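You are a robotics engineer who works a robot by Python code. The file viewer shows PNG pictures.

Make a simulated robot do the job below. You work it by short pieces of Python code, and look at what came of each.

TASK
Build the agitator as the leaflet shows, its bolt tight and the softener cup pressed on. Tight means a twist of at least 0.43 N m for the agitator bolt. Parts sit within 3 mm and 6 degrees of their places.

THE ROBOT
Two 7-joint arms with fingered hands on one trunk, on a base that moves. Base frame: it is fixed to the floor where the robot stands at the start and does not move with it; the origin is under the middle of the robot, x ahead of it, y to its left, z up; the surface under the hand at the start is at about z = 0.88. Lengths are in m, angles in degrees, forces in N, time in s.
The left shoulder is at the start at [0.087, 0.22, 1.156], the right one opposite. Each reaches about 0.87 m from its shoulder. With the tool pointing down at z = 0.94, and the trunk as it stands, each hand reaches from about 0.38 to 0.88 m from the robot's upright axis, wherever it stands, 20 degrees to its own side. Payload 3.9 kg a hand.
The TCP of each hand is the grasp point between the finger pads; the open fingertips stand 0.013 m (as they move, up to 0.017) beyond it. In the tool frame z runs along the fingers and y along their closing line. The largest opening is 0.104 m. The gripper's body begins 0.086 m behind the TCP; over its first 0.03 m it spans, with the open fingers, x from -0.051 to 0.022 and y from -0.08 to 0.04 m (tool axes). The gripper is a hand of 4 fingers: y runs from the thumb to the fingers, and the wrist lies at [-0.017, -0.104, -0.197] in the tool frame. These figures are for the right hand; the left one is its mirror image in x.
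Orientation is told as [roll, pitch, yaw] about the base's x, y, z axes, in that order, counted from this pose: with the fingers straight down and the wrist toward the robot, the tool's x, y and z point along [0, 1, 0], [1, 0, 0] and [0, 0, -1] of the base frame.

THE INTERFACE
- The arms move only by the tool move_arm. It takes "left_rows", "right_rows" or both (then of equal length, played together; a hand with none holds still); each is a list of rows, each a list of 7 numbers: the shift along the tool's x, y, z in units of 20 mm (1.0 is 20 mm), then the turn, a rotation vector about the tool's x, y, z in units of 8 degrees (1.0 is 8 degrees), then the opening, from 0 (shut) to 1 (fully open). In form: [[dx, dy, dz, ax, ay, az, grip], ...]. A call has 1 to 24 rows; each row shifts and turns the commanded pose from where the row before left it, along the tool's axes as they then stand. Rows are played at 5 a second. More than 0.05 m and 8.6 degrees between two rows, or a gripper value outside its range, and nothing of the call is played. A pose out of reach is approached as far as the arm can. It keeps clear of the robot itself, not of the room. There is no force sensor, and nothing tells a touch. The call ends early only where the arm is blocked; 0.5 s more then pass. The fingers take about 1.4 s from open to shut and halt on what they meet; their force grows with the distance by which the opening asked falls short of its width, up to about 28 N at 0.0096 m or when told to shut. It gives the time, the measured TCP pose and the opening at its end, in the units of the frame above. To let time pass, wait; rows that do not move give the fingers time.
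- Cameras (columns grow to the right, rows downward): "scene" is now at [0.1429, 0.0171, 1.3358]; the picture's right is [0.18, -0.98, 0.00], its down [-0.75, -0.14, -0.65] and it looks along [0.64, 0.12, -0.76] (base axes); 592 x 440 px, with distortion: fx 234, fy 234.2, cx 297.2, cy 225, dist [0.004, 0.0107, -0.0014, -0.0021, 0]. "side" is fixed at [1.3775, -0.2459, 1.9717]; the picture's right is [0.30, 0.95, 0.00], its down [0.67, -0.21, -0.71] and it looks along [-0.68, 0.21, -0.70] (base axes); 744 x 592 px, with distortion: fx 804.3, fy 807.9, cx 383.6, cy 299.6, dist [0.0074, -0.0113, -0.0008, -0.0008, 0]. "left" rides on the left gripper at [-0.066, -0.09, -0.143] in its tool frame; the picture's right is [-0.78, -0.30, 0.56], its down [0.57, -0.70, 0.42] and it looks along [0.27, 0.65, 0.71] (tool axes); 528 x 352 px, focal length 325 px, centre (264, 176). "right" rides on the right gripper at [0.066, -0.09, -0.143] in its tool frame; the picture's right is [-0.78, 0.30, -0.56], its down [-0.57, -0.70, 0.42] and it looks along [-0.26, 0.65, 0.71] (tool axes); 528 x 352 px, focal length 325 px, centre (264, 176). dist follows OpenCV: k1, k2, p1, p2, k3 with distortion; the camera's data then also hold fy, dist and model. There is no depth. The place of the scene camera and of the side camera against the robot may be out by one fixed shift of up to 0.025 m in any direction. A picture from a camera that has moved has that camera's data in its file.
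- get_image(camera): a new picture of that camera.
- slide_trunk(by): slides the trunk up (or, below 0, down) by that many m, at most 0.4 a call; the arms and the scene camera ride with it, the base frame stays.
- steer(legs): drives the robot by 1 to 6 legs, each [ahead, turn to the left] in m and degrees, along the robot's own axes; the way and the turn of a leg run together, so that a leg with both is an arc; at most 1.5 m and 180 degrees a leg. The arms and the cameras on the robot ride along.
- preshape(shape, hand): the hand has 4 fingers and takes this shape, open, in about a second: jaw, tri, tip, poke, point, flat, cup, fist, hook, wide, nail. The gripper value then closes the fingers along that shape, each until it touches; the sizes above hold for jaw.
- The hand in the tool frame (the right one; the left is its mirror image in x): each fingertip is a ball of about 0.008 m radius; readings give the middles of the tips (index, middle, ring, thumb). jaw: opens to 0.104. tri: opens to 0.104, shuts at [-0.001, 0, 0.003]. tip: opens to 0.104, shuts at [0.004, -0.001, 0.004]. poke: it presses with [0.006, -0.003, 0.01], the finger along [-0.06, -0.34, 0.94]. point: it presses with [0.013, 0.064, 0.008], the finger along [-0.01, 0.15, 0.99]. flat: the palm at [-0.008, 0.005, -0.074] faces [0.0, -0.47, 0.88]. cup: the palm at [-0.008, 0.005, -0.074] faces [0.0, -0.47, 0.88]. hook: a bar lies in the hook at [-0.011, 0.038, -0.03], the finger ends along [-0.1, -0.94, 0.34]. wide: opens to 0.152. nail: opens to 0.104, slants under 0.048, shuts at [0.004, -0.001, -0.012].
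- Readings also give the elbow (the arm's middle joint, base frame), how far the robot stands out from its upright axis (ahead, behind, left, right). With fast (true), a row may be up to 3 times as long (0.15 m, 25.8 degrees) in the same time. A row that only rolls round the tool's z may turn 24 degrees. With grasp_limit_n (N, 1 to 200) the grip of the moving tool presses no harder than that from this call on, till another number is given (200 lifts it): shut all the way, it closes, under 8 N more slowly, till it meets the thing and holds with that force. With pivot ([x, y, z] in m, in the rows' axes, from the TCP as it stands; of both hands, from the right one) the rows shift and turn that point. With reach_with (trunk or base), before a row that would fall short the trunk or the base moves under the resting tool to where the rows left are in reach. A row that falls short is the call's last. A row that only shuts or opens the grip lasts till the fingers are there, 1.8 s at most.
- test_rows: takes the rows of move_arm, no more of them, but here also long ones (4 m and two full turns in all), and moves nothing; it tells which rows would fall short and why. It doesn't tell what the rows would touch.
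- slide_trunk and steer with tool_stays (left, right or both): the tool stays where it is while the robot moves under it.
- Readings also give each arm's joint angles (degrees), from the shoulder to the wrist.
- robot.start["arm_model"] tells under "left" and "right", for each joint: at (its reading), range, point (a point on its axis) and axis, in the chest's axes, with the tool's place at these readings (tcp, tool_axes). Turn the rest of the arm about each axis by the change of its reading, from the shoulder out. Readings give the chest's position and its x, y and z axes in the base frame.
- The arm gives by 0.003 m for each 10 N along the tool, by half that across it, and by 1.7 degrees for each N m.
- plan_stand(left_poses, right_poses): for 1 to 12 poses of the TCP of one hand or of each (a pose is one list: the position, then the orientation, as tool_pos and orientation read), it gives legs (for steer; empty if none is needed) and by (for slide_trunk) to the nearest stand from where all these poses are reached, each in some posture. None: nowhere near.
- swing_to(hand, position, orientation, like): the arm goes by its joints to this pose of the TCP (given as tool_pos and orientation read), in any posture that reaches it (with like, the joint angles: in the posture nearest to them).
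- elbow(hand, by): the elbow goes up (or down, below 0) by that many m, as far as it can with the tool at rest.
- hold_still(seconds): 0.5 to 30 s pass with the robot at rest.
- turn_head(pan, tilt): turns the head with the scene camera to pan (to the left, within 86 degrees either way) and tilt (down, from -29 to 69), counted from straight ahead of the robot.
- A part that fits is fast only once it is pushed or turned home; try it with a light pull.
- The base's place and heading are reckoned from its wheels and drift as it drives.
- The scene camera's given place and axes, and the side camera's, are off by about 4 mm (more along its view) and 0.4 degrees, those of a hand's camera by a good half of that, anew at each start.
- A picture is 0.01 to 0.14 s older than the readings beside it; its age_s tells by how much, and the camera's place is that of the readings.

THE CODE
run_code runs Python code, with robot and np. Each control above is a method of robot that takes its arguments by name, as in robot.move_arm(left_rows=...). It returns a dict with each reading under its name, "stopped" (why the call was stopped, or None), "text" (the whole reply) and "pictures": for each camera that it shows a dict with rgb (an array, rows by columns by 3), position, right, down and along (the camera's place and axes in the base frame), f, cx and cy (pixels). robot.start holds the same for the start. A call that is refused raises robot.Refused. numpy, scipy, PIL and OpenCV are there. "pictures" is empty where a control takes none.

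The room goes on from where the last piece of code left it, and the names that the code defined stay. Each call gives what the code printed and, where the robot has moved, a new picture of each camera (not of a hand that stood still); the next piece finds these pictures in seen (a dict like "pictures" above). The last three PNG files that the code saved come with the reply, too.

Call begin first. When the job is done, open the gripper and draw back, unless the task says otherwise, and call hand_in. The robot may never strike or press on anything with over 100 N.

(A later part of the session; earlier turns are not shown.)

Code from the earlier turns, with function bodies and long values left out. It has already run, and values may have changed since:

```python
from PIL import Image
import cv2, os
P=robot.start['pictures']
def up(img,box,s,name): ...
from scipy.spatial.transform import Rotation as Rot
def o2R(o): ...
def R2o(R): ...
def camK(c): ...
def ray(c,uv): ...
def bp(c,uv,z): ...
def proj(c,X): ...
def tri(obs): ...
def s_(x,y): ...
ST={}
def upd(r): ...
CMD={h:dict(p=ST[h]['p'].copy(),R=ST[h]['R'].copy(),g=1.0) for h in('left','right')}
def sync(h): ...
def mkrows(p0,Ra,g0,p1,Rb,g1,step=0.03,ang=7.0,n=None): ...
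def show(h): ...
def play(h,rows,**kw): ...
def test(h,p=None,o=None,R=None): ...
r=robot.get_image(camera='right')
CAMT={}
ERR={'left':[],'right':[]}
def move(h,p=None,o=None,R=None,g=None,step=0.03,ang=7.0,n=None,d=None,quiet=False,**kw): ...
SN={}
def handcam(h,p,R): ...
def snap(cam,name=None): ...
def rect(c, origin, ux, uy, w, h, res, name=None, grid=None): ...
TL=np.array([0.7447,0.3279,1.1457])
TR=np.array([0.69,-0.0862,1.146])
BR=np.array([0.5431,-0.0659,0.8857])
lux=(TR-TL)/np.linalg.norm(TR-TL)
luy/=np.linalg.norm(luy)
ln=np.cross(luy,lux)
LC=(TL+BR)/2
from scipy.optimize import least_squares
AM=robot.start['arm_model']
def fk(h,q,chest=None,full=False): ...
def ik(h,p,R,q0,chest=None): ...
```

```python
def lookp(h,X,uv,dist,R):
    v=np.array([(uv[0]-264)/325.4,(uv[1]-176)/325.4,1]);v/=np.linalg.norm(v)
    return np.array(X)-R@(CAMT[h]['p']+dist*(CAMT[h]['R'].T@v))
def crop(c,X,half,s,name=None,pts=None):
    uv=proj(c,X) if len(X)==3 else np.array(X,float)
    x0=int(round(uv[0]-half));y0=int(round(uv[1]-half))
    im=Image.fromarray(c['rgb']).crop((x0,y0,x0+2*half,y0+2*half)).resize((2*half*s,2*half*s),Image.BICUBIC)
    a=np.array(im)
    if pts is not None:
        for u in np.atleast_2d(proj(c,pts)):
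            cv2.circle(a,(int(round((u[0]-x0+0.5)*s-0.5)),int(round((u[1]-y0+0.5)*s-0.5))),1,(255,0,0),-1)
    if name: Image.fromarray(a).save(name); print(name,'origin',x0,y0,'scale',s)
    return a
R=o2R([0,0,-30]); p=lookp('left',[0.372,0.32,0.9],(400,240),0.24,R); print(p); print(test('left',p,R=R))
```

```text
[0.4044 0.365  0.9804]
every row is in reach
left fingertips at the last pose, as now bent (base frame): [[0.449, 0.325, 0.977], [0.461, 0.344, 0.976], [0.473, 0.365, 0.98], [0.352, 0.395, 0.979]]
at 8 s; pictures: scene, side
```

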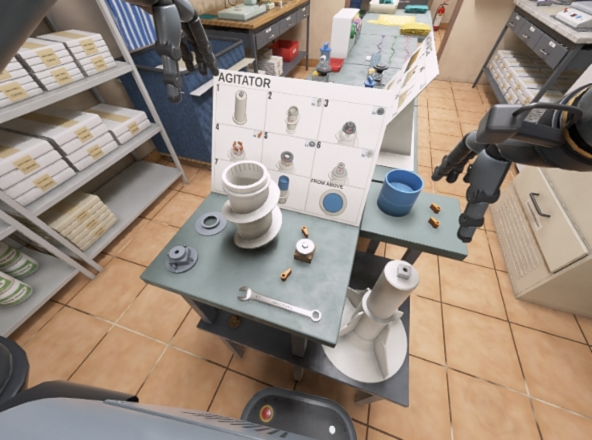

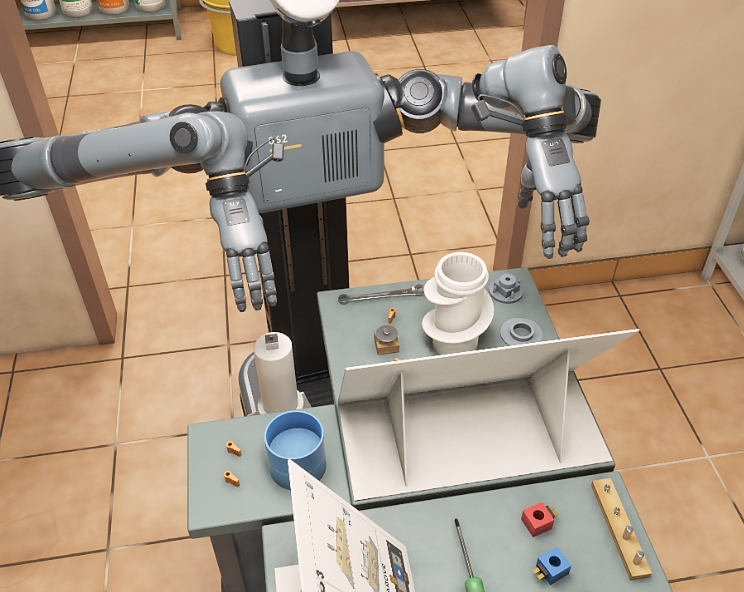

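```python
move('left',[0.42,0.33,1.16],o=[0,0,-30]); snap('left','L1')
Image.fromarray(SN['L1']['rgb']).resize((1056,704),Image.BICUBIC).save('a.png')
move('left',[0.4044,0.365,1.10],quiet=True)
move('left',[0.4044,0.365,0.98]); c=snap('left','L2')
crop(c,[0.372,0.32,0.9],70,7,'b.png')
```

```text
left p [0.4219 0.3292 1.1616] o [ -0.1  -0.1 -30. ] gap 0.1036 q [12.9, 74.2, 36.0, 129.2, 100.5, -100.8, 13.3] elb [0.1313, 0.5035, 1.0942] t 9.8
   err mm [ 1.9 -0.8  1.6] deg [-0.1 -0.  -0. ]
left p [0.4043 0.3654 0.9808] o [ -0.2   0.  -30. ] gap 0.1036 q [-15.5, 52.2, 34.6, 139.1, 79.1, -89.4, -5.3] elb [0.0279, 0.4622, 0.9837] t 12.1
   err mm [-0.1  0.4  0.8] deg [-0.2  0.1 -0. ]
b.png origin 330 170 scale 7
at 12 s; pictures: scene, left, side, a.png, b.png
```

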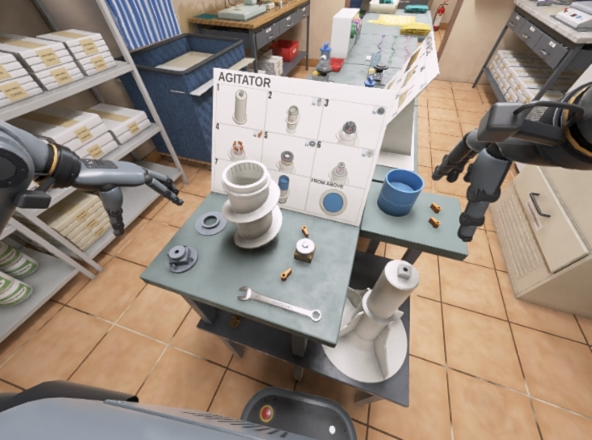

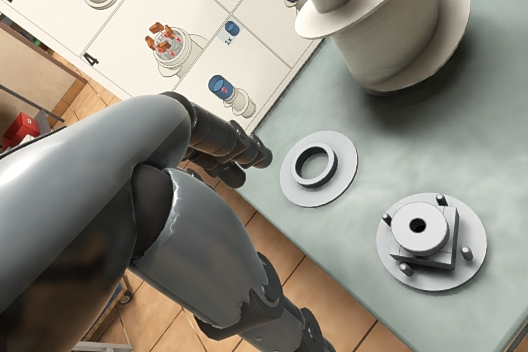

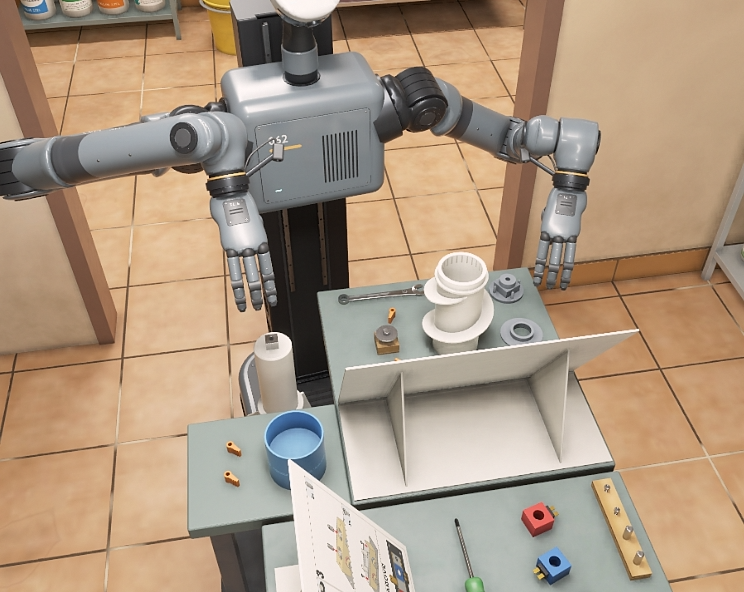

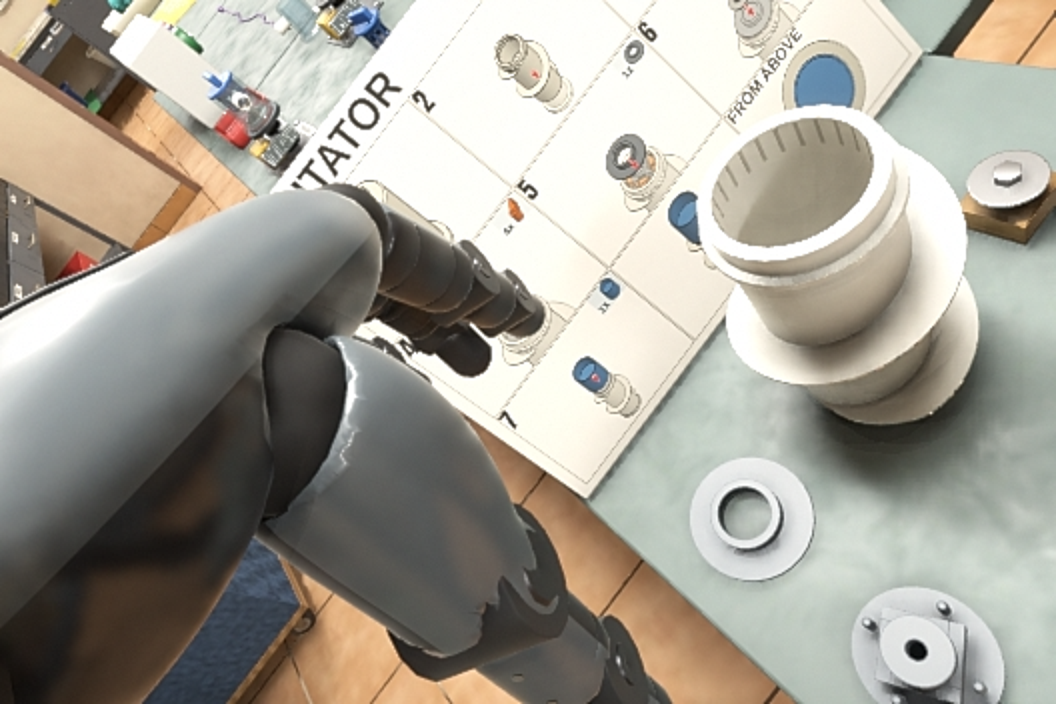

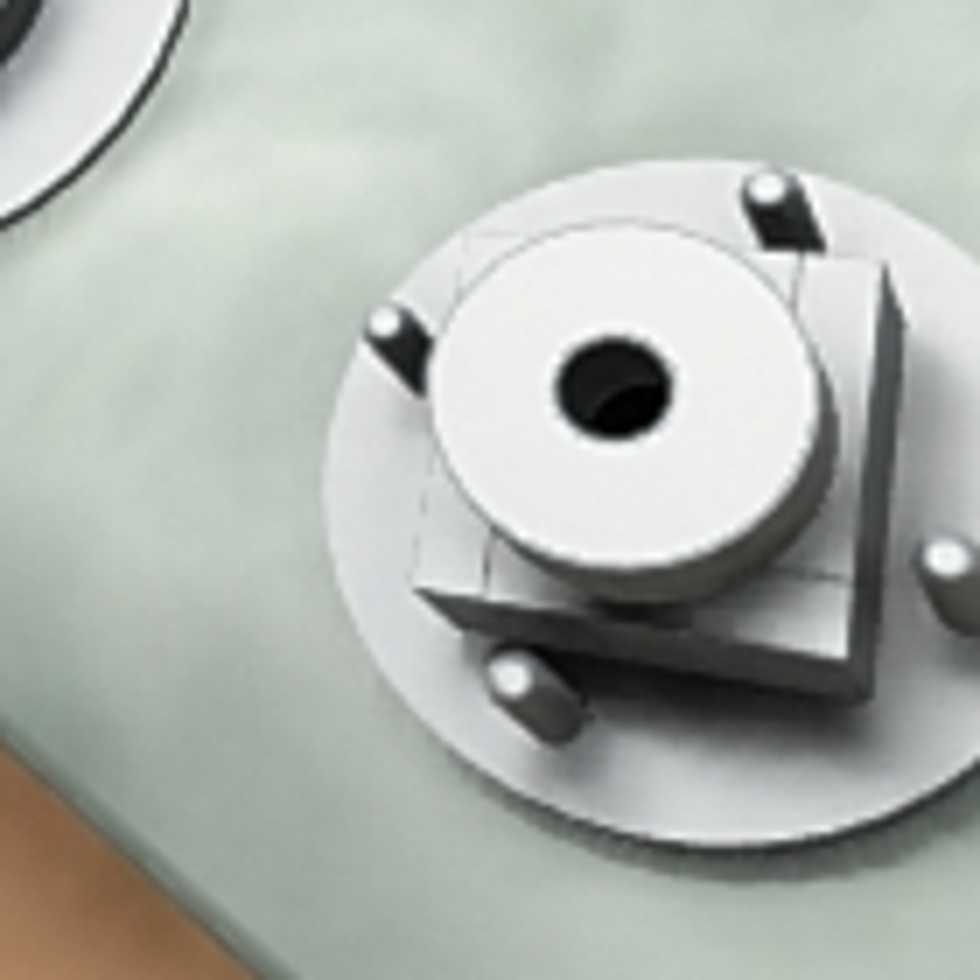

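```python
def yawrange(h,p,ch,q0,y0=0,rp=(0,0)):
    q,e=ik(h,np.array(p),o2R([*rp,y0]),q0,ch)
    if e>1.5: return None
    out=[]
    for sg in(-1,1):
        qq=q;y=y0
        while abs(y)<200:
            q2,e=ik(h,np.array(p),o2R([*rp,y+sg*15]),qq,ch)
            if e>1.5 or np.abs(q2-qq).max()>40: break
            y+=sg*15;qq=q2
        out.append(y)
    return out
for bx,dz in[(0,0),(0,0.1),(0,0.2),(-0.06,0),(-0.06,0.1)]:
  ch=(np.array([bx,0,1.146+dz]),np.eye(3)); print('base',bx,dz)
  print([ (h[0],p[:2],yawrange(h,p,ch,ST[h]['q'],y0)) for h,p,y0 in [('right',[0.40,-0.15,0.95],0),('left',[0.40,-0.15,0.95],0),('left',[0.37,0.31,0.9],-30),('right',[0.37,0.31,0.9],30),('right',[0.64,-0.26,0.89],0),('right',[0.31,0.08,0.89],0),('left',[0.31,0.08,0.89],-30)]])
```

```text
base 0 0
[('r', [0.4, -0.15], [-210, 30]), ('l', [0.4, -0.15], [-210, 90]), ('l', [0.37, 0.31], None), ('r', [0.37, 0.31], [-15, 75]), ('r', [0.64, -0.26], [-135, 15]), ('r', [0.31, 0.08], [-210, 75]), ('l', [0.31, 0.08], None)]
base 0 0.1
[('r', [0.4, -0.15], [-210, 45]), ('l', [0.4, -0.15], [-210, 60]), ('l', [0.37, 0.31], [-210, 105]), ('r', [0.37, 0.31], [0, 75]), ('r', [0.64, -0.26], [-120, 15]), ('r', [0.31, 0.08], [-210, 210]), ('l', [0.31, 0.08], [-210, 90])]
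base 0 0.2
[('r', [0.4, -0.15], [-210, 45]), ('l', [0.4, -0.15], [-210, 45]), ('l', [0.37, 0.31], [-210, 135]), ('r', [0.37, 0.31], [15, 60]), ('r', [0.64, -0.26], [-105, 0]), ('r', [0.31, 0.08], [-210, 180]), ('l', [0.31, 0.08], [-210, 105])]
base -0.06 0
[('r', [0.4, -0.15], [-210, 30]), ('l', [0.4, -0.15], [-210, 105]), ('l', [0.37, 0.31], [-210, 90]), ('r', [0.37, 0.31], [-15, 60]), ('r', [0.64, -0.26], [-105, 0]), ('r', [0.31, 0.08], [-210, 75]), ('l', [0.31, 0.08], [-210, 60])]
base -0.06 0.1
[('r', [0.4, -0.15], [-210, 30]), ('l', [0.4, -0.15], [-210, 75]), ('l', [0.37, 0.31], [-210, 120]), ('r', [0.37, 0.31], [0, 60]), ('r', [0.64, -0.26], [-90, 0]), ('r', [0.31, 0.08], [-210, 210]), ('l', [0.31, 0.08], [-210, 75])]
at 12 s; pictures: none, as the robot has not moved
```

```python
r=upd(robot.slide_trunk(by=0.1)); print(r['text'])
for h in CMD: CMD[h]['p']=CMD[h]['p']+[0,0,0.1]; print(ST[h]['p']-CMD[h]['p'])
CAM0=np.array([0.36,0.31,0.905])
for nm,o,uv,dist in [('L3',[0,0,0],(400,220),0.26),('L4',[0,0,-70],(400,200),0.26),('L5',[0,-25,-30],(380,200),0.24),('L6',[0,0,35],(420,220),0.27)]:
    R=o2R(o);p=lookp('left',CAM0,uv,dist,R); print(nm,p,p+R@CAMT['left']['p']); print(test('left',p,R=R))
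```

```text
time_s: 13.9
left_tool_pos: [0.4044, 0.3646, 1.0793]
left_orientation: [-0.1, 0.0, -30.0]
left_finger_gap: 0.1036
left_shape: jaw
left_fingertips: [[-0.0114, 0.0592, 0.0026], [0.0114, 0.0603, 0.0038], [0.0352, 0.0606, 0.0006], [-0.0001, -0.0599, 0.0012]]
left_joint angles: [-15.9, 52.6, 34.7, 139.1, 79.2, -88.8, -5.3]
left_elbow: [0.0258, 0.4625, 1.0888]
right_tool_pos: [0.4195, -0.1693, 1.1993]
right_orientation: [0.0, 0.1, 0.0]
right_finger_gap: 0.1037
right_shape: jaw
right_fingertips: [[0.0127, 0.0587, 0.0031], [-0.0108, 0.0596, 0.004], [-0.0355, 0.0599, 0.0001], [0.0004, -0.0611, 0.0012]]
right_joint angles: [57.8, 90.2, -23.0, 131.0, -94.4, 88.5, -122.7]
right_elbow: [0.1837, -0.4895, 1.3121]
trunk travel left (down, up): [-0.7, 0.24]
robot x, y, heading: [-0.0004, -0.0012, 0.1]
stands out: [0.497, 0.235, 0.538, 0.556]
chest position: [-0.0005, 0.0001, 1.2472]
chest axes: [[1.0, 0.0, -0.0002], [0.0, 1.0, 0.0], [0.0002, 0.0, 1.0]]
head pan, tilt: [10.6, 49.7]
[ 0.     -0.0004 -0.0007]
[-0.0003 -0.0011  0.0003]
L3 [0.3475 0.3725 0.9999] [0.2578 0.3058 1.144 ]
left hand would fall short: row 5, 6, 7, 8, 9, 10, 11, 12 (row 5: joint 1, 4 at its end (1 is at the shoulder); short by 0.005 m and 1.0 degrees; another posture of the arm reaches the last pose; with reach_with the robot looks for a place from which the rows are in reach)
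left fingertips at the last pose, as now bent (base frame): [[0.406, 0.361, 0.997], [0.407, 0.384, 0.996], [0.407, 0.408, 1.0], [0.287, 0.373, 0.999]]
L4 [0.4186 0.3562 0.995 ] [0.3253 0.4177 1.1391]
every row is in reach
left fingertips at the last pose, as now bent (base frame): [[0.427, 0.297, 0.992], [0.449, 0.304, 0.991], [0.472, 0.312, 0.995], [0.398, 0.413, 0.994]]
L5 [0.3483 0.3859 0.9584] [0.1918 0.3993 1.0511]
every row is in reach
left fingertips at the last pose, as now bent (base frame): [[0.39, 0.349, 0.981], [0.402, 0.368, 0.981], [0.413, 0.39, 0.985], [0.302, 0.413, 0.933]]
L6 [0.3097 0.365  1.0118] [0.2744 0.259  1.1559]
left hand would fall short: row 2, 3, 4, 5, 6, 7, 8, 9, 10, 11, 12 (row 2: joint 4 at its end (1 is at the shoulder); short by 0.003 m and 2.0 degrees; the last pose is in reach with the trunk moved by 0.1 m; with reach_with the robot looks for a place from which the rows are in reach)
left fingertips at the last pose, as now bent (base frame): [[0.365, 0.389, 1.009], [0.352, 0.409, 1.008], [0.338, 0.428, 1.012], [0.26, 0.331, 1.011]]
at 14 s; pictures: scene, right, left, side
```

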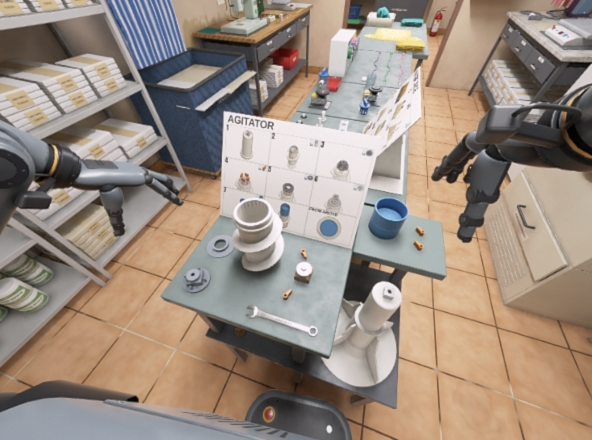

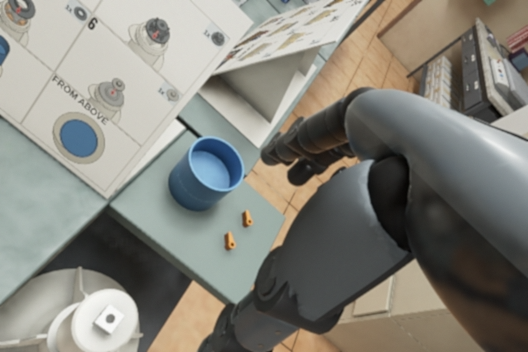

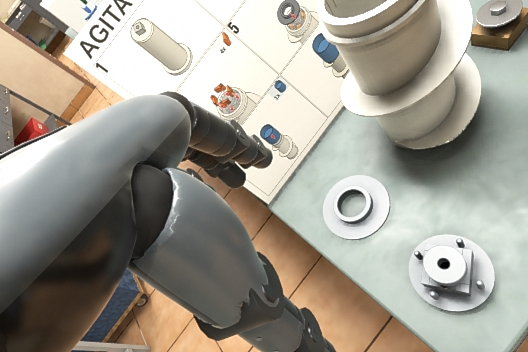

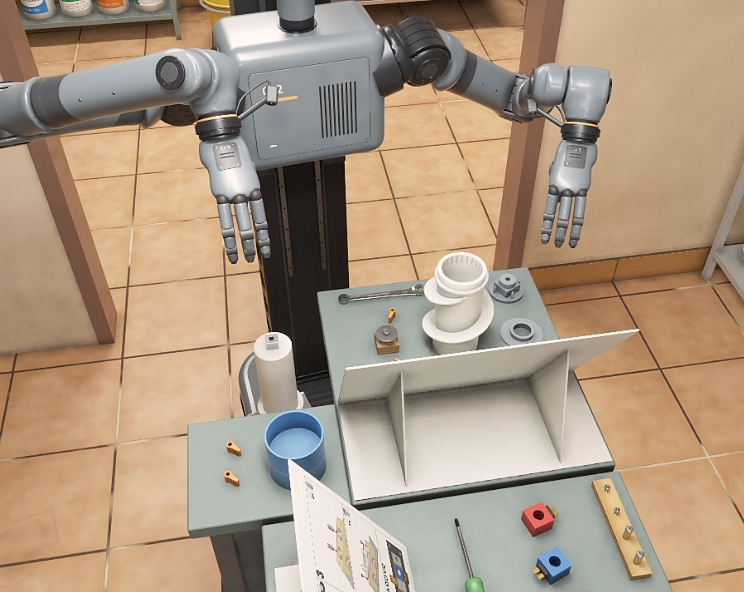

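```python
snap('left','L3')
def sheet(names,X,half,s,name,cols=3):
    ims=[crop(SN[n],X,half,s) for n in names]
    while len(ims)%cols: ims.append(np.zeros_like(ims[0]))
    Image.fromarray(np.vstack([np.hstack(ims[i:i+cols]) for i in range(0,len(ims),cols)])).save(name)
    for n in names:
        uv=proj(SN[n],X); print(n,'origin',int(round(uv[0]-half)),int(round(uv[1]-half)))
for nm,o,uv,dist in [('L4',[0,0,-70],(400,200),0.26),('L5',[0,0,-110],(400,200),0.26),('L6',[0,-25,-45],(380,200),0.25),('L7',[0,-15,-10],(400,220),0.26)]:
    R=o2R(o);p=lookp('left',CAM0,uv,dist,R); t=test('left',p,R=R); print(nm,p,p+R@CAMT['left']['p'],t[:60])
    if 'every row' in t:
        move('left',p,R=R); robot.hold_still(seconds=0.5); snap('left',nm)
sheet([n for n in['L2','L3','L4','L5','L6','L7'] if n in SN],CAM0,70,3,'a.png')
```

```text
L4 [0.4186 0.3562 0.995 ] [0.3253 0.4177 1.1391] every row is in reach
left fingertips at the last pose, as n
left p [0.416  0.3556 0.9968] o [ -0.1   0.2 -70.3] gap 0.1036 q [-8.5, 54.3, 20.4, 122.4, 93.1, -92.4, -48.0] elb [0.0625, 0.4636, 1.0832] t 15.6
   err mm [-2.6 -0.6  1.8] deg [ 0.2  0.2 -0.3]
L5 [0.4346 0.3077 0.995 ] [0.4027 0.4148 1.1391] every row is in reach
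left fingertips at the last pose, as n
left p [0.4347 0.3079 0.997 ] o [  -0.1   -0.1 -110.3] gap 0.1036 q [12.8, 64.2, -2.7, 111.9, 107.8, -101.2, -74.5] elb [0.1499, 0.4773, 1.1313] t 17.7
   err mm [0.1 0.2 2. ] deg [-0.1  0.1 -0.3]
L6 [0.3625 0.3917 0.9645] [0.2149 0.4452 1.0572] every row is in reach
left fingertips at the last pose, as n
left p [0.362  0.3925 0.9649] o [  0.1 -25.  -45. ] gap 0.1036 q [-37.7, 39.8, 37.4, 125.8, 106.9, -67.6, -59.0] elb [-0.0812, 0.4097, 1.0766] t 20.7
   err mm [-0.5  0.8  0.4] deg [ 0.1 -0.1  0. ]
L7 [0.3347 0.3779 0.9934] [0.2011 0.3338 1.1094] left hand would fall short: row 9, 10, 11, 12 (row 9: joint 
L2 origin 353 163
L3 origin 377 198
L4 origin 330 130
L5 origin 330 130
L6 origin 310 130
at 21 s; pictures: scene, left, side, a.png
```

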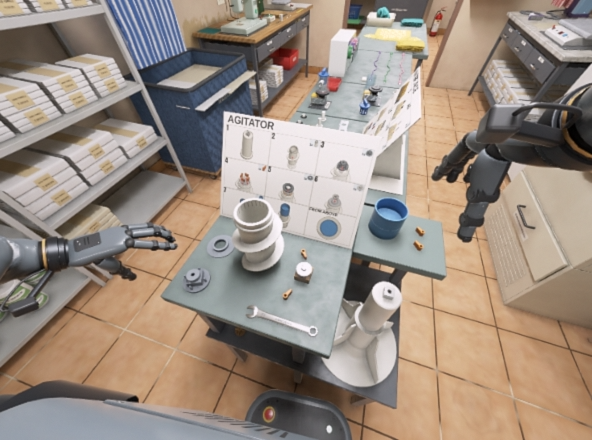

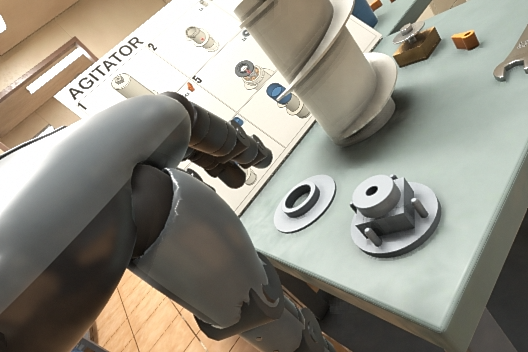

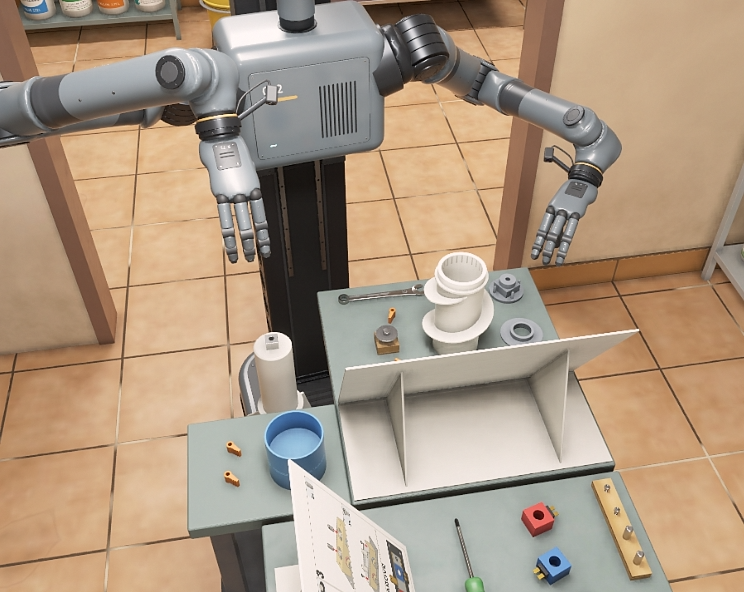

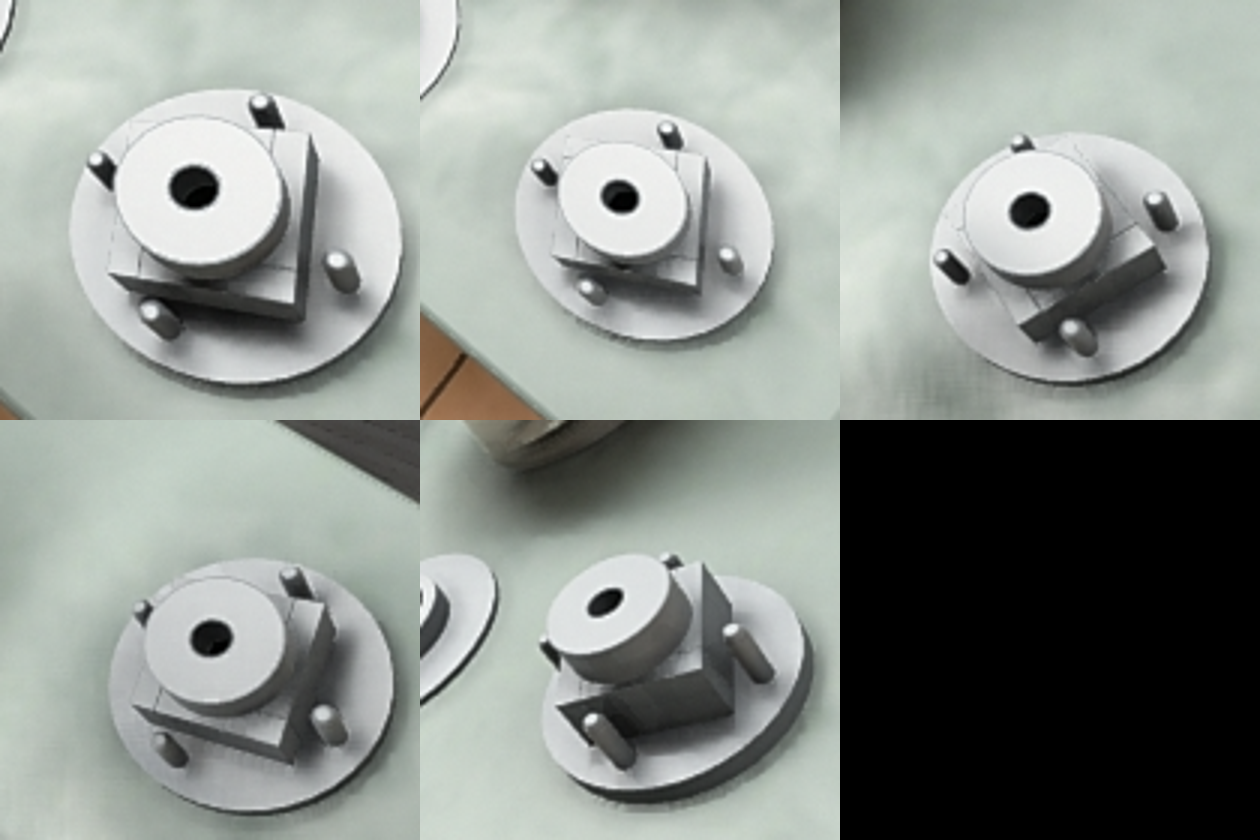

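```python
def givenR(c):
    g=c['given'];Rc=np.array([g['right'],g['down'],g['along']]);U,_,V=np.linalg.svd(Rc);Rc=U@V
    return Rc.T@CAMT0[c['cam']]['R']
import copy
CAMT0=copy.deepcopy(CAMT)
for n in['L1','L2','L3','L4','L5','L6']:
    c=SN[n];c['mR']=givenR(c);c['mp']=np.array(c['given']['position'])-c['mR']@CAMT0['left']['p']
    print(n,R2o(c['mR']),(c['mp']-c['tp'])*1000)
    c.update(handcam('left',(c['tp']*0.6+c['mp']*0.4),c['mR']))
def sp(n,org,x,y,s=3,cell=420): return (org[0]+((x%cell)+0.5)/s-0.5,org[1]+((y%cell)+0.5)/s-0.5)
org={'L2':(353,163),'L3':(377,198),'L4':(330,130),'L5':(330,130),'L6':(310,130)}
hole={'L2':(193.5,187.5),'L3':(620,196),'L4':(1029,210),'L5':(210,637.5),'L6':(604,602)}
print(tri([(SN[n],sp(n,org[n],*hole[n])) for n in hole]))
pinA={'L2':(151,312),'L3':(590,286),'L4':(943,260),'L5':(140,607),'L6':(592,720)}
pinB={'L2':(336,260),'L3':(728,256),'L4':(1072,328),'L5':(161,741),'L6':(731,631)}
pinC={'L2':(259,103),'L3':(666,128),'L4':(1153,201),'L5':(324,715),'L6':(667,559)}
pinD={'L2':(96,160),'L3':(539,166),'L4':(1019,142),'L5':(290,576)}
for pp in(pinA,pinB,pinC,pinD): print(tri([(SN[n],sp(n,org[n],*pp[n])) for n in pp]))
```

```text
L1 [  0.0361  -0.1909 -29.937 ] [ 0.0651 -0.0817  0.7418]
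L2 [ -0.1543  -0.0527 -29.9848] [-1.0641  0.1836  0.8036]
L3 [ -0.0004  -0.008  -29.9829] [-1.2685  1.079   0.412 ]
L4 [ -0.0361   0.0106 -70.1061] [-2.5957 -0.6021  0.8674]
L5 [   0.1375   -0.1913 -110.143 ] [-0.9601  0.2167  0.2867]
L6 [  0.1158 -24.9281 -44.9822] [-0.2661  1.717  -1.3683]
(array([0.3625, 0.3104, 0.9123]), [array([-1.3,  2.8]), array([-0.8,  1. ]), array([-0.2, -1.2]), array([-4.3, -2.6]), array([0.7, 2. ])])
(array([0.3647, 0.3275, 0.9179]), [array([ -6. , -19.1]), array([ -4.3, -14. ]), array([28.5,  2. ]), array([35.8, 20. ]), array([-11.3, -24. ])])
(array([0.3586, 0.304 , 0.867 ]), [array([-25.2,  -7. ]), array([-21.3, -11.6]), array([  3.6, -28.2]), array([ 23.5, -24.4]), array([-4.4, 24.7])])
(array([0.3531, 0.3051, 0.9099]), [array([-3.3, 31.5]), array([-1.1, 24.6]), array([-29. ,  -6.9]), array([-39.1, -40.8]), array([-4.6, 12.5])])
(array([0.358 , 0.3271, 0.9694]), [array([-2.3,  9. ]), array([ 8.2, 16.3]), array([-9.8,  7.8]), array([-28.7, -11.4])])
at 21 s; pictures: none, as the robot has not moved
```

```python
pinA={'L2':(151,312),'L3':(590,286),'L4':(1072,328),'L5':(324,715),'L6':(731,631)}
pinB={'L2':(336,260),'L3':(728,256),'L4':(1153,201),'L5':(290,576),'L6':(667,559)}
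pinC={'L2':(259,103),'L3':(666,128),'L4':(1019,142),'L5':(140,607)}
pinD={'L2':(96,160),'L3':(539,166),'L4':(943,260),'L5':(161,741),'L6':(592,720)}
TRK=[]
for pp in(hole,pinA,pinB,pinC,pinD):
    TRK.append({n:sp(n,org[n],*pp[n]) for n in pp}); print(tri([(SN[n],TRK[-1][n]) for n in pp]))
ims=[SN[n]['rgb'] for n in['L1','L2','L3','L4','L5','L6']]
Image.fromarray(np.vstack([np.hstack(ims[i:i+2]) for i in(0,2,4)])).save('a.png')
```

```text
(array([0.3625, 0.3104, 0.9123]), [array([-1.3,  2.8]), array([-0.8,  1. ]), array([-0.2, -1.2]), array([-4.3, -2.6]), array([0.7, 2. ])])
(array([0.3561, 0.3313, 0.9002]), [array([11. ,  0.1]), array([ 7.6, -0.5]), array([  5.8, -10.3]), array([ -7. , -13.8]), array([-36.5,  26.4])])
(array([0.3362, 0.3151, 0.9208]), [array([-10.1,   1.9]), array([-6.5,  1.3]), array([-3. , -7.3]), array([ -4.2, -12.9]), array([ 4.8, 11.5])])
(array([0.3636, 0.2831, 0.8952]), [array([0.3, 3.4]), array([0.1, 0.9]), array([ 0.1, -0.3]), array([-3.7, -0.6])])
(array([0.3935, 0.3067, 0.8751]), [array([5.5, 5.6]), array([2.2, 0.6]), array([2.7, 4.2]), array([-3.5,  7.4]), array([ -2.1, -10. ])])
at 21 s; pictures: a.png
```

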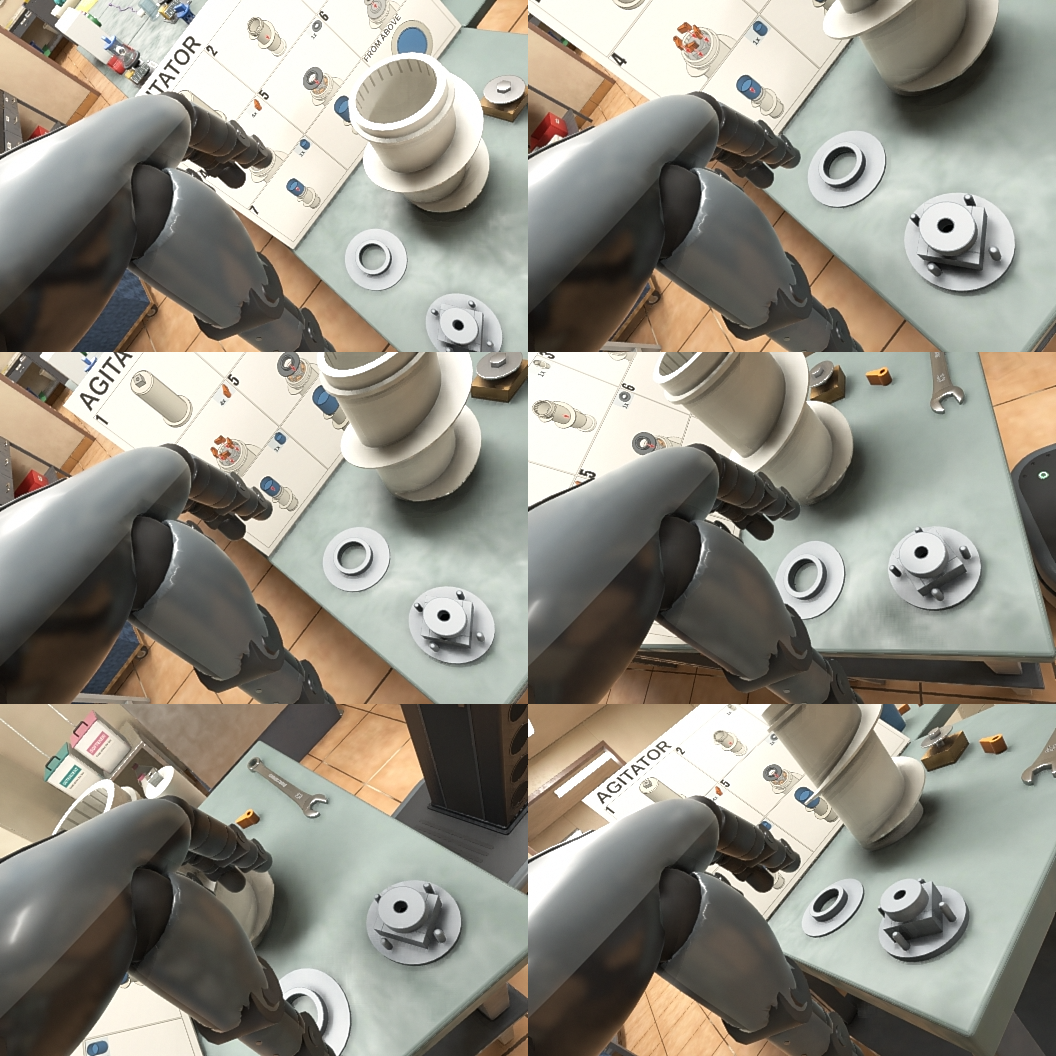

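```python
pinA['L6']=(592,720);pinB['L6']=(731,631);pinC['L6']=(667,559);del pinD['L6']
TRK=[{n:sp(n,org[n],*pp[n]) for n in pp} for pp in(hole,pinA,pinB,pinC,pinD)]
TRK[0]['L1']=(457.5,324.6)
c=dict(P['left']);c['cam']='left';c['given']={k:c[k] for k in('position','right','down','along')};c['tp']=np.array([0.5337,0.2579,1.1887]);c['mR']=givenR(c);c['mp']=np.array(robot.start['left_tool_pos']);SN['L0']=c
c=dict(P['right']);c['cam']='right';c['given']={k:c[k] for k in('position','right','down','along')};c['tp']=np.array([0.586,-0.1462,1.1746]);c['mR']=givenR(c);c['mp']=np.array(robot.start['right_tool_pos']);SN['R0']=c
def setcam(c):
    c['ep']=c['tp']*0.6+c['mp']*0.4
    c.update(handcam(c['cam'],c['ep'],c['mR']))
def snap(cam,name=None):
    c=dict(robot.get_image(camera=cam)['pictures'][cam]); c['cam']=cam
    if cam in CAMT:
        c['given']={k:c[k] for k in('position','right','down','along')}
        c['tp']=CMD[cam]['p'].copy();c['tR']=CMD[cam]['R'].copy()
        c['mR']=givenR(c);c['mp']=np.array(c['given']['position'])-c['mR']@CAMT0[cam]['p']
        setcam(c)
    if name: SN[name]=c
    return c
for n in SN: setcam(SN[n])
HM={'left':np.zeros((352,528),np.uint8)}
cv2.fillPoly(HM['left'],[np.array([[0,145],[160,85],[200,95],[280,145],[275,175],[245,195],[285,280],[340,352],[0,352]])],1)
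HM['right']=HM['left'][:,::-1].copy()
def planetracks(names,origin,ux,uy,w,h,res,half=16,srch=22,maxn=60):
    G={};M={}
    for n in names:
        c=SN[n];G[n]=cv2.GaussianBlur(cv2.cvtColor(rect(c,origin,ux,uy,w,h,res),cv2.COLOR_RGB2GRAY),(0,0),1.2)
        m=np.full(c['rgb'].shape[:2],255,np.uint8)
        if c['cam'] in HM: m[HM[c['cam']]>0]=0
        M[n]=rect(dict(c,rgb=m),origin,ux,uy,w,h,res)>250
    H,W=G[names[0]].shape;T=[];used=np.zeros((H,W),np.uint8)
    for ref in names:
        mk=cv2.erode(M[ref].astype(np.uint8),np.ones((2*half+1,2*half+1)),borderValue=0)*(1-used)
        pts=cv2.goodFeaturesToTrack(G[ref],maxn,0.03,20,mask=mk,blockSize=9)
        if pts is None: continue
        for x,y in pts[:,0].astype(int):
            t=G[ref][y-half:y+half+1,x-half:x+half+1];tr={}
            for n in names:
                x0=max(0,x-half-srch);y0=max(0,y-half-srch);s=G[n][y0:y+half+srch+1,x0:x+half+srch+1]
                if s.shape[0]<=t.shape[0]+2 or s.shape[1]<=t.shape[1]+2: continue
                m=cv2.matchTemplate(s,t,cv2.TM_CCOEFF_NORMED);_,v,_,(i,j)=cv2.minMaxLoc(m)
                if v<0.88 or i in(0,m.shape[1]-1) or j in(0,m.shape[0]-1): continue
                if not M[n][y0+j:y0+j+2*half+1,x0+i:x0+i+2*half+1].all(): continue
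                dx=0.5*(m[j,i-1]-m[j,i+1])/(m[j,i-1]-2*v+m[j,i+1]);dy=0.5*(m[j-1,i]-m[j+1,i])/(m[j-1,i]-2*v+m[j+1,i])
                X=origin+(x0+i+dx+half-W/2)*res*ux+(y0+j+dy+half-H/2)*res*uy
                tr[n]=tuple(proj(SN[n],X))
            if len(tr)>=2: T.append(tr); cv2.circle(used,(int(x),int(y)),15,1,-1)
    return T,G
LC2=LC+[-0.01,-0.009,-0.002]
LT,G=planetracks(['L0','L1','L2','L3','L4','L6'],LC2,lux,luy,0.43,0.31,0.0006)
print(len(LT),[len(t) for t in LT])
ims=list(G.values());Image.fromarray(np.vstack([np.hstack(ims[i:i+2]) for i in(0,2,4)])).save('a.png')
def bundle(tracks,apply=False,sp_=0.0007):
    names=sorted({n for t in tracks for n in t}); hs=sorted({SN[n]['cam'] for n in names})
    X0=np.array([tri([(SN[n],t[n]) for n in t])[0] for t in tracks])
    obs=[(i,names.index(n),*t[n]) for i,t in enumerate(tracks) for n in t];obs=np.array(obs);oi=obs[:,0].astype(int);oj=obs[:,1].astype(int)
    nh=len(hs);nv=len(names)
    def mount(x,h):
        k=hs.index(h)*6; return Rot.from_rotvec(x[k:k+3]*1e-3).as_matrix()@CAMT0[h]['R'],CAMT0[h]['p']+x[k+3:k+6]*1e-3
    def f(x):
        V=x[nh*6:nh*6+nv*6].reshape(-1,6);X=X0+x[nh*6+nv*6:].reshape(-1,3)*1e-3
        Rs=[];ps=[]
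        for j,n in enumerate(names):
            c=SN[n];mR,mp=mount(x,c['cam']);R=Rot.from_rotvec(V[j,3:]*1e-3).as_matrix()@c['mR'];Rs.append(mR@R.T);ps.append(c['ep']+V[j,:3]*1e-3+R@mp)
        Y=np.einsum('nij,nj->ni',np.array(Rs)[oj],X[oi]-np.array(ps)[oj])
        e=(Y[:,:2]/Y[:,2:]*325.4+[263.5,175.5]-obs[:,2:]).ravel()/0.4
        e=np.sign(e)*np.sqrt(np.log1p((e/1.5)**2))*1.5
        return np.r_[e,(V[:,:3]/(sp_*1e3)).ravel(),(V[:,3:]/1.5).ravel(),(x[:nh*6]/np.tile([5,5,5,2.5,2.5,2.5],nh))]
    s=least_squares(f,np.zeros(nh*6+nv*6+X0.size),max_nfev=60)
    x=s.x;cov=np.linalg.pinv(s.jac.T@s.jac)
    print('median px',np.median(np.abs(s.fun[:2*len(obs)]))*0.4)
    for k,h in enumerate(hs): print(h,'rot mrad/pos mm',x[k*6:k*6+6],'sd',np.sqrt(np.diag(cov))[k*6:k*6+6])
    for j,n in enumerate(names): print(n,x[nh*6+j*6:nh*6+j*6+6].round(1))
    if apply:
        for h in hs:
            R,p=mount(x,h);CAMT[h]=dict(R=R,p=p)
        for n in SN:
            if SN[n]['cam'] in CAMT: setcam(SN[n])
        for j,n in enumerate(names):
            V=x[nh*6+j*6:nh*6+j*6+6];c=SN[n];c.update(handcam(c['cam'],c['ep']+V[:3]*1e-3,Rot.from_rotvec(V[3:]*1e-3).as_matrix()@c['mR']))
    return X0+x[nh*6+nv*6:].reshape(-1,3)*1e-3
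X=bundle(TRK+LT); print(X[:5])
```

```text
121 [2, 4, 3, 3, 3, 3, 2, 3, 3, 2, 3, 4, 4, 3, 3, 4, 3, 2, 2, 3, 3, 4, 2, 3, 4, 3, 4, 2, 4, 4, 2, 4, 3, 4, 3, 4, 3, 3, 4, 4, 4, 3, 4, 4, 2, 3, 4, 2, 3, 4, 2, 2, 3, 3, 3, 2, 4, 3, 4, 3, 4, 4, 3, 4, 4, 4, 4, 4, 4, 4, 4, 3, 4, 3, 3, 4, 4, 3, 4, 3, 2, 3, 2, 3, 4, 3, 2, 3, 2, 2, 2, 3, 3, 2, 2, 2, 2, 3, 2, 4, 2, 4, 3, 2, 4, 3, 3, 3, 4, 4, 4, 4, 4, 2, 2, 2, 3, 4, 2, 4, 4]
median px 0.02603145136598501
left rot mrad/pos mm [-1.5416  2.3103  1.8001  3.8178  2.3608  0.1458] sd [2.5277 2.2582 2.3544 0.8293 0.8619 1.8317]
L0 [-0.5 -0.1  0.3  0.2  0.3 -0.4]
L1 [ 0.3 -0.5  0.1 -0.1 -0.4 -0.7]
L2 [ 0.3  0.6 -0.4  0.6  0.2  0.7]
L3 [ 0.3  0.2 -0.4 -0.8  0.5  0.2]
L4 [-0.6 -0.1  0.3 -0.3  0.4  0.6]
L5 [ 0.1 -0.2  0.1 -0.1  0.1  0.2]
L6 [ 0.1  0.1 -0.1  0.4 -0.6 -0.2]
[[0.3659 0.3118 0.9159]
 [0.3651 0.3375 0.9036]
 [0.3404 0.3112 0.9031]
 [0.3666 0.2862 0.9032]
 [0.3915 0.3129 0.9034]]
at 21 s; pictures: a.png
```

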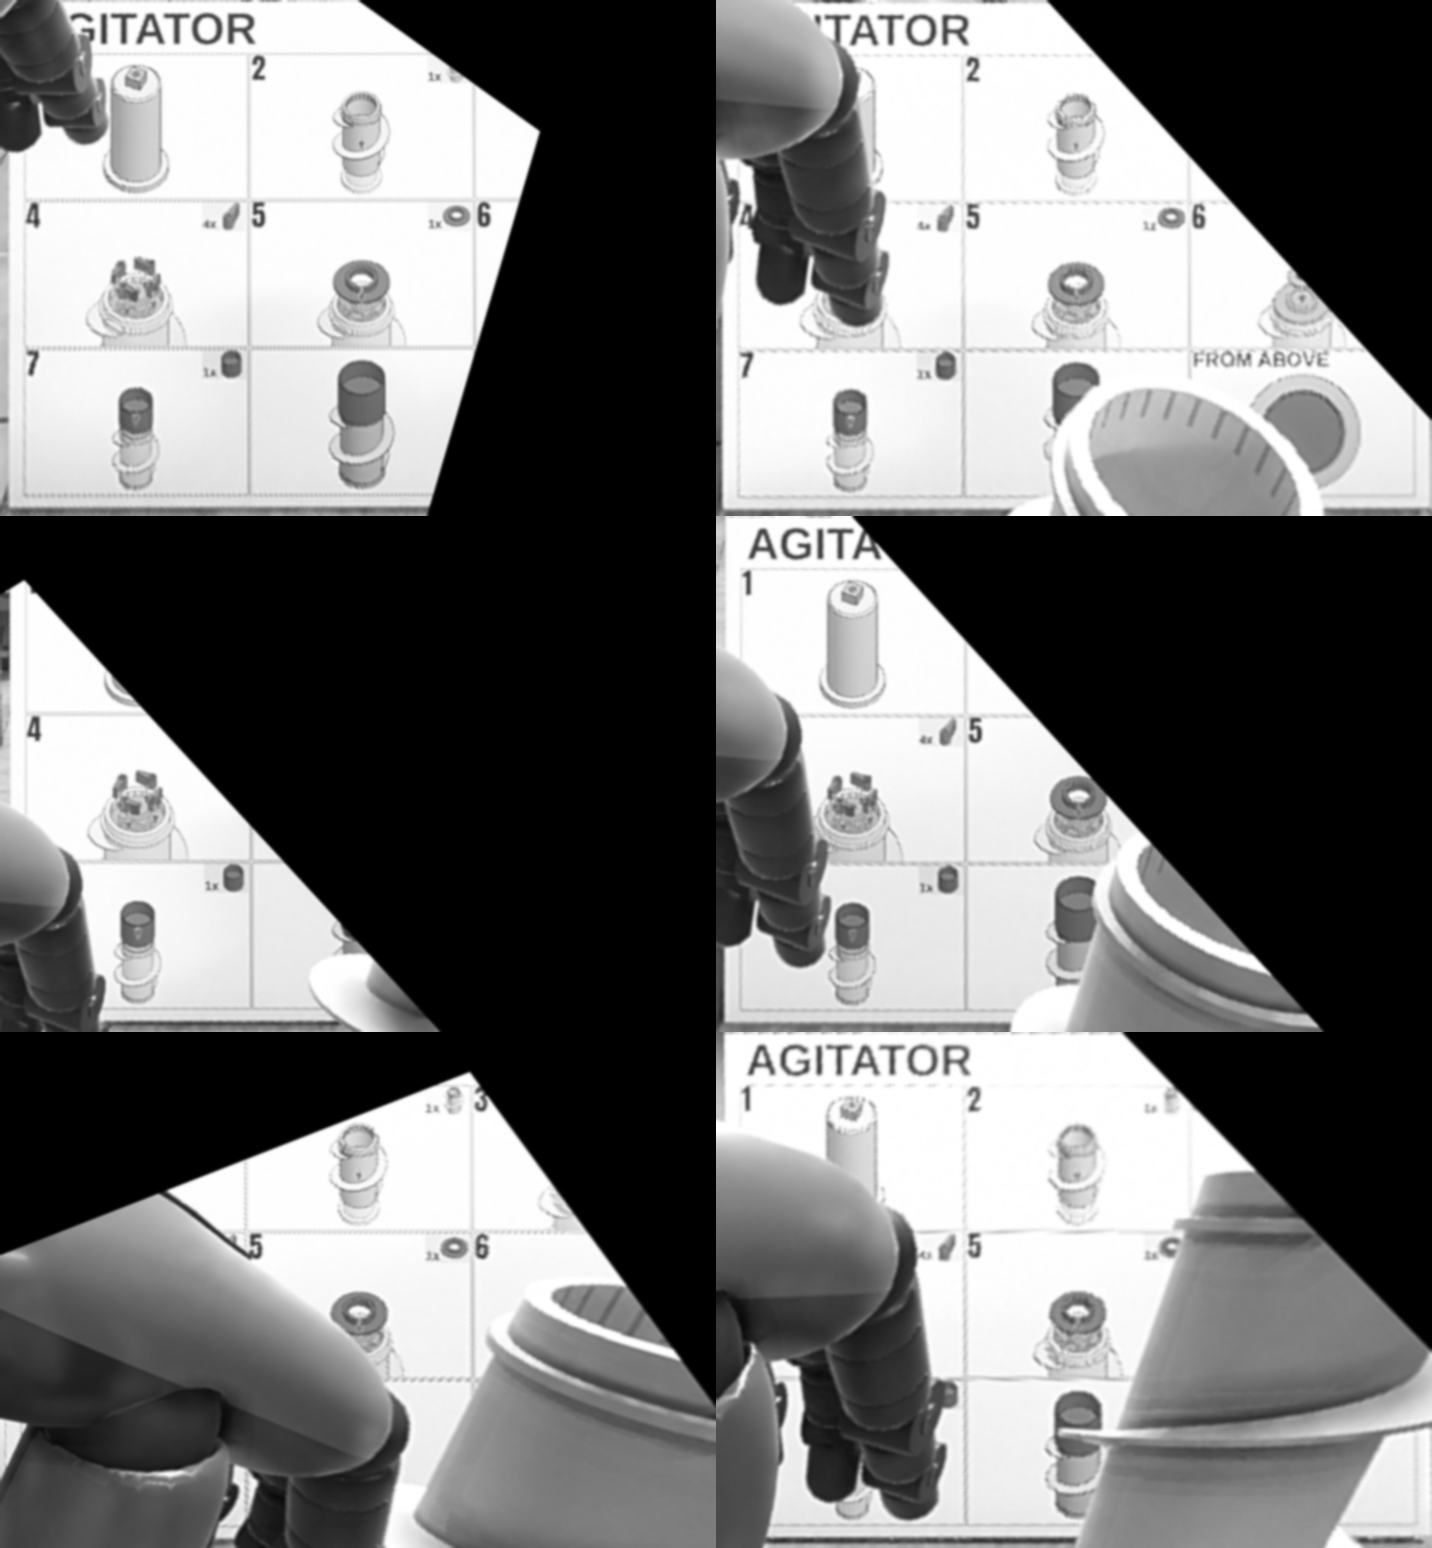

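```python
def handcam(h,p,R):
    Rc=CAMT[h]['R']@R.T
    return dict(position=p+R@CAMT[h]['p'],right=Rc[0],down=Rc[1],along=Rc[2],f=325.4,cx=263.5,cy=175.5)
# convert the old tracks: they are pixel positions, unaffected
X=bundle(TRK+LT,apply=True)
AUG0=np.array([0.464,0.167,1.064]); BAR0=np.array([0.398,-0.155,0.915])
def look(h,nm,X,o,uv,dist,via=None):
    R=o2R(o);p=lookp(h,X,uv,dist,R); t=test(h,p,R=R); print(nm,'tcp',p,'cam',p+R@CAMT[h]['p'],t[:40])
    if 'every row' in t:
        move(h,p,R=R,quiet=True); robot.hold_still(seconds=0.5); snap(h,nm); return True
    return False
move('left',[0.42,0.36,1.17],o=[0,0,-40],quiet=True)
look('left','LA1',AUG0,[0,0,-30],(400,220),0.26)
look('left','LA2',AUG0,[0,0,-80],(400,220),0.26)
look('left','LA3',AUG0,[0,0,10],(400,220),0.26)
look('right','RB1',BAR0,[0,0,0],(140,220),0.24)
look('right','RB2',BAR0,[0,0,-50],(140,220),0.24)
look('right','RB3',BAR0,[0,0,-100],(140,220),0.24)
look('right','RB4',BAR0,[0,-20,25],(140,220),0.24)
ims=[SN[n]['rgb'] for n in['LA1','LA2','LA3','RB1','RB2','RB3','RB4'] if n in SN]
if len(ims)%2: ims.append(0*ims[0])
Image.fromarray(np.vstack([np.hstack(ims[i:i+2]) for i in range(0,len(ims),2)])).save('a.png')
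```

```text
median px 0.02603145136598501
left rot mrad/pos mm [-1.5416  2.3103  1.8001  3.8178  2.3608  0.1458] sd [2.5277 2.2582 2.3544 0.8293 0.8619 1.8317]
L0 [-0.5 -0.1  0.3  0.2  0.3 -0.4]
L1 [ 0.3 -0.5  0.1 -0.1 -0.4 -0.7]
L2 [ 0.3  0.6 -0.4  0.6  0.2  0.7]
L3 [ 0.3  0.2 -0.4 -0.8  0.5  0.2]
L4 [-0.6 -0.1  0.3 -0.3  0.4  0.6]
L5 [ 0.1 -0.2  0.1 -0.1  0.1  0.2]
L6 [ 0.1  0.1 -0.1  0.4 -0.6 -0.2]
LA1 tcp [0.4798 0.2255 1.1588] cam [0.3727 0.2147 1.3027] every row is in reach
left fingertips at
left p [0.4773 0.2219 1.1605] o [  0.2   0.1 -30. ] gap 0.1036 q [-17.3, 112.9, 32.4, 134.7, 101.7, -49.3, 24.0] elb [0.1006, 0.4864, 1.3661] t 24.8
   err mm [-2.5 -3.6  1.7] deg [ 0.2 -0.  -0. ]
LA2 tcp [0.5189 0.1925 1.1588] cam [0.4419 0.2676 1.3027] every row is in reach
left fingertips at
LA3 tcp [0.4385 0.2219 1.1588] cam [0.3634 0.1449 1.3027] left hand would fall short: row 11, 12 (
RB1 tcp [ 0.3899 -0.2128  0.9903] cam [ 0.2998 -0.145   1.1337] every row is in reach
right fingertips a
RB2 tcp [ 0.3485 -0.1859  0.9903] cam [ 0.3425 -0.0733  1.1337] right hand would fall short: row 2, 3, 4
RB3 tcp [ 0.3425 -0.1369  0.9903] cam [ 0.4249 -0.06    1.1337] right hand would fall short: row 1, 2, 3
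RB4 tcp [ 0.3922 -0.2215  0.983 ] cam [ 0.2423 -0.2166  1.087 ] every row is in reach
right fingertips a
at 33 s; pictures: scene, right, left, side, a.png
```

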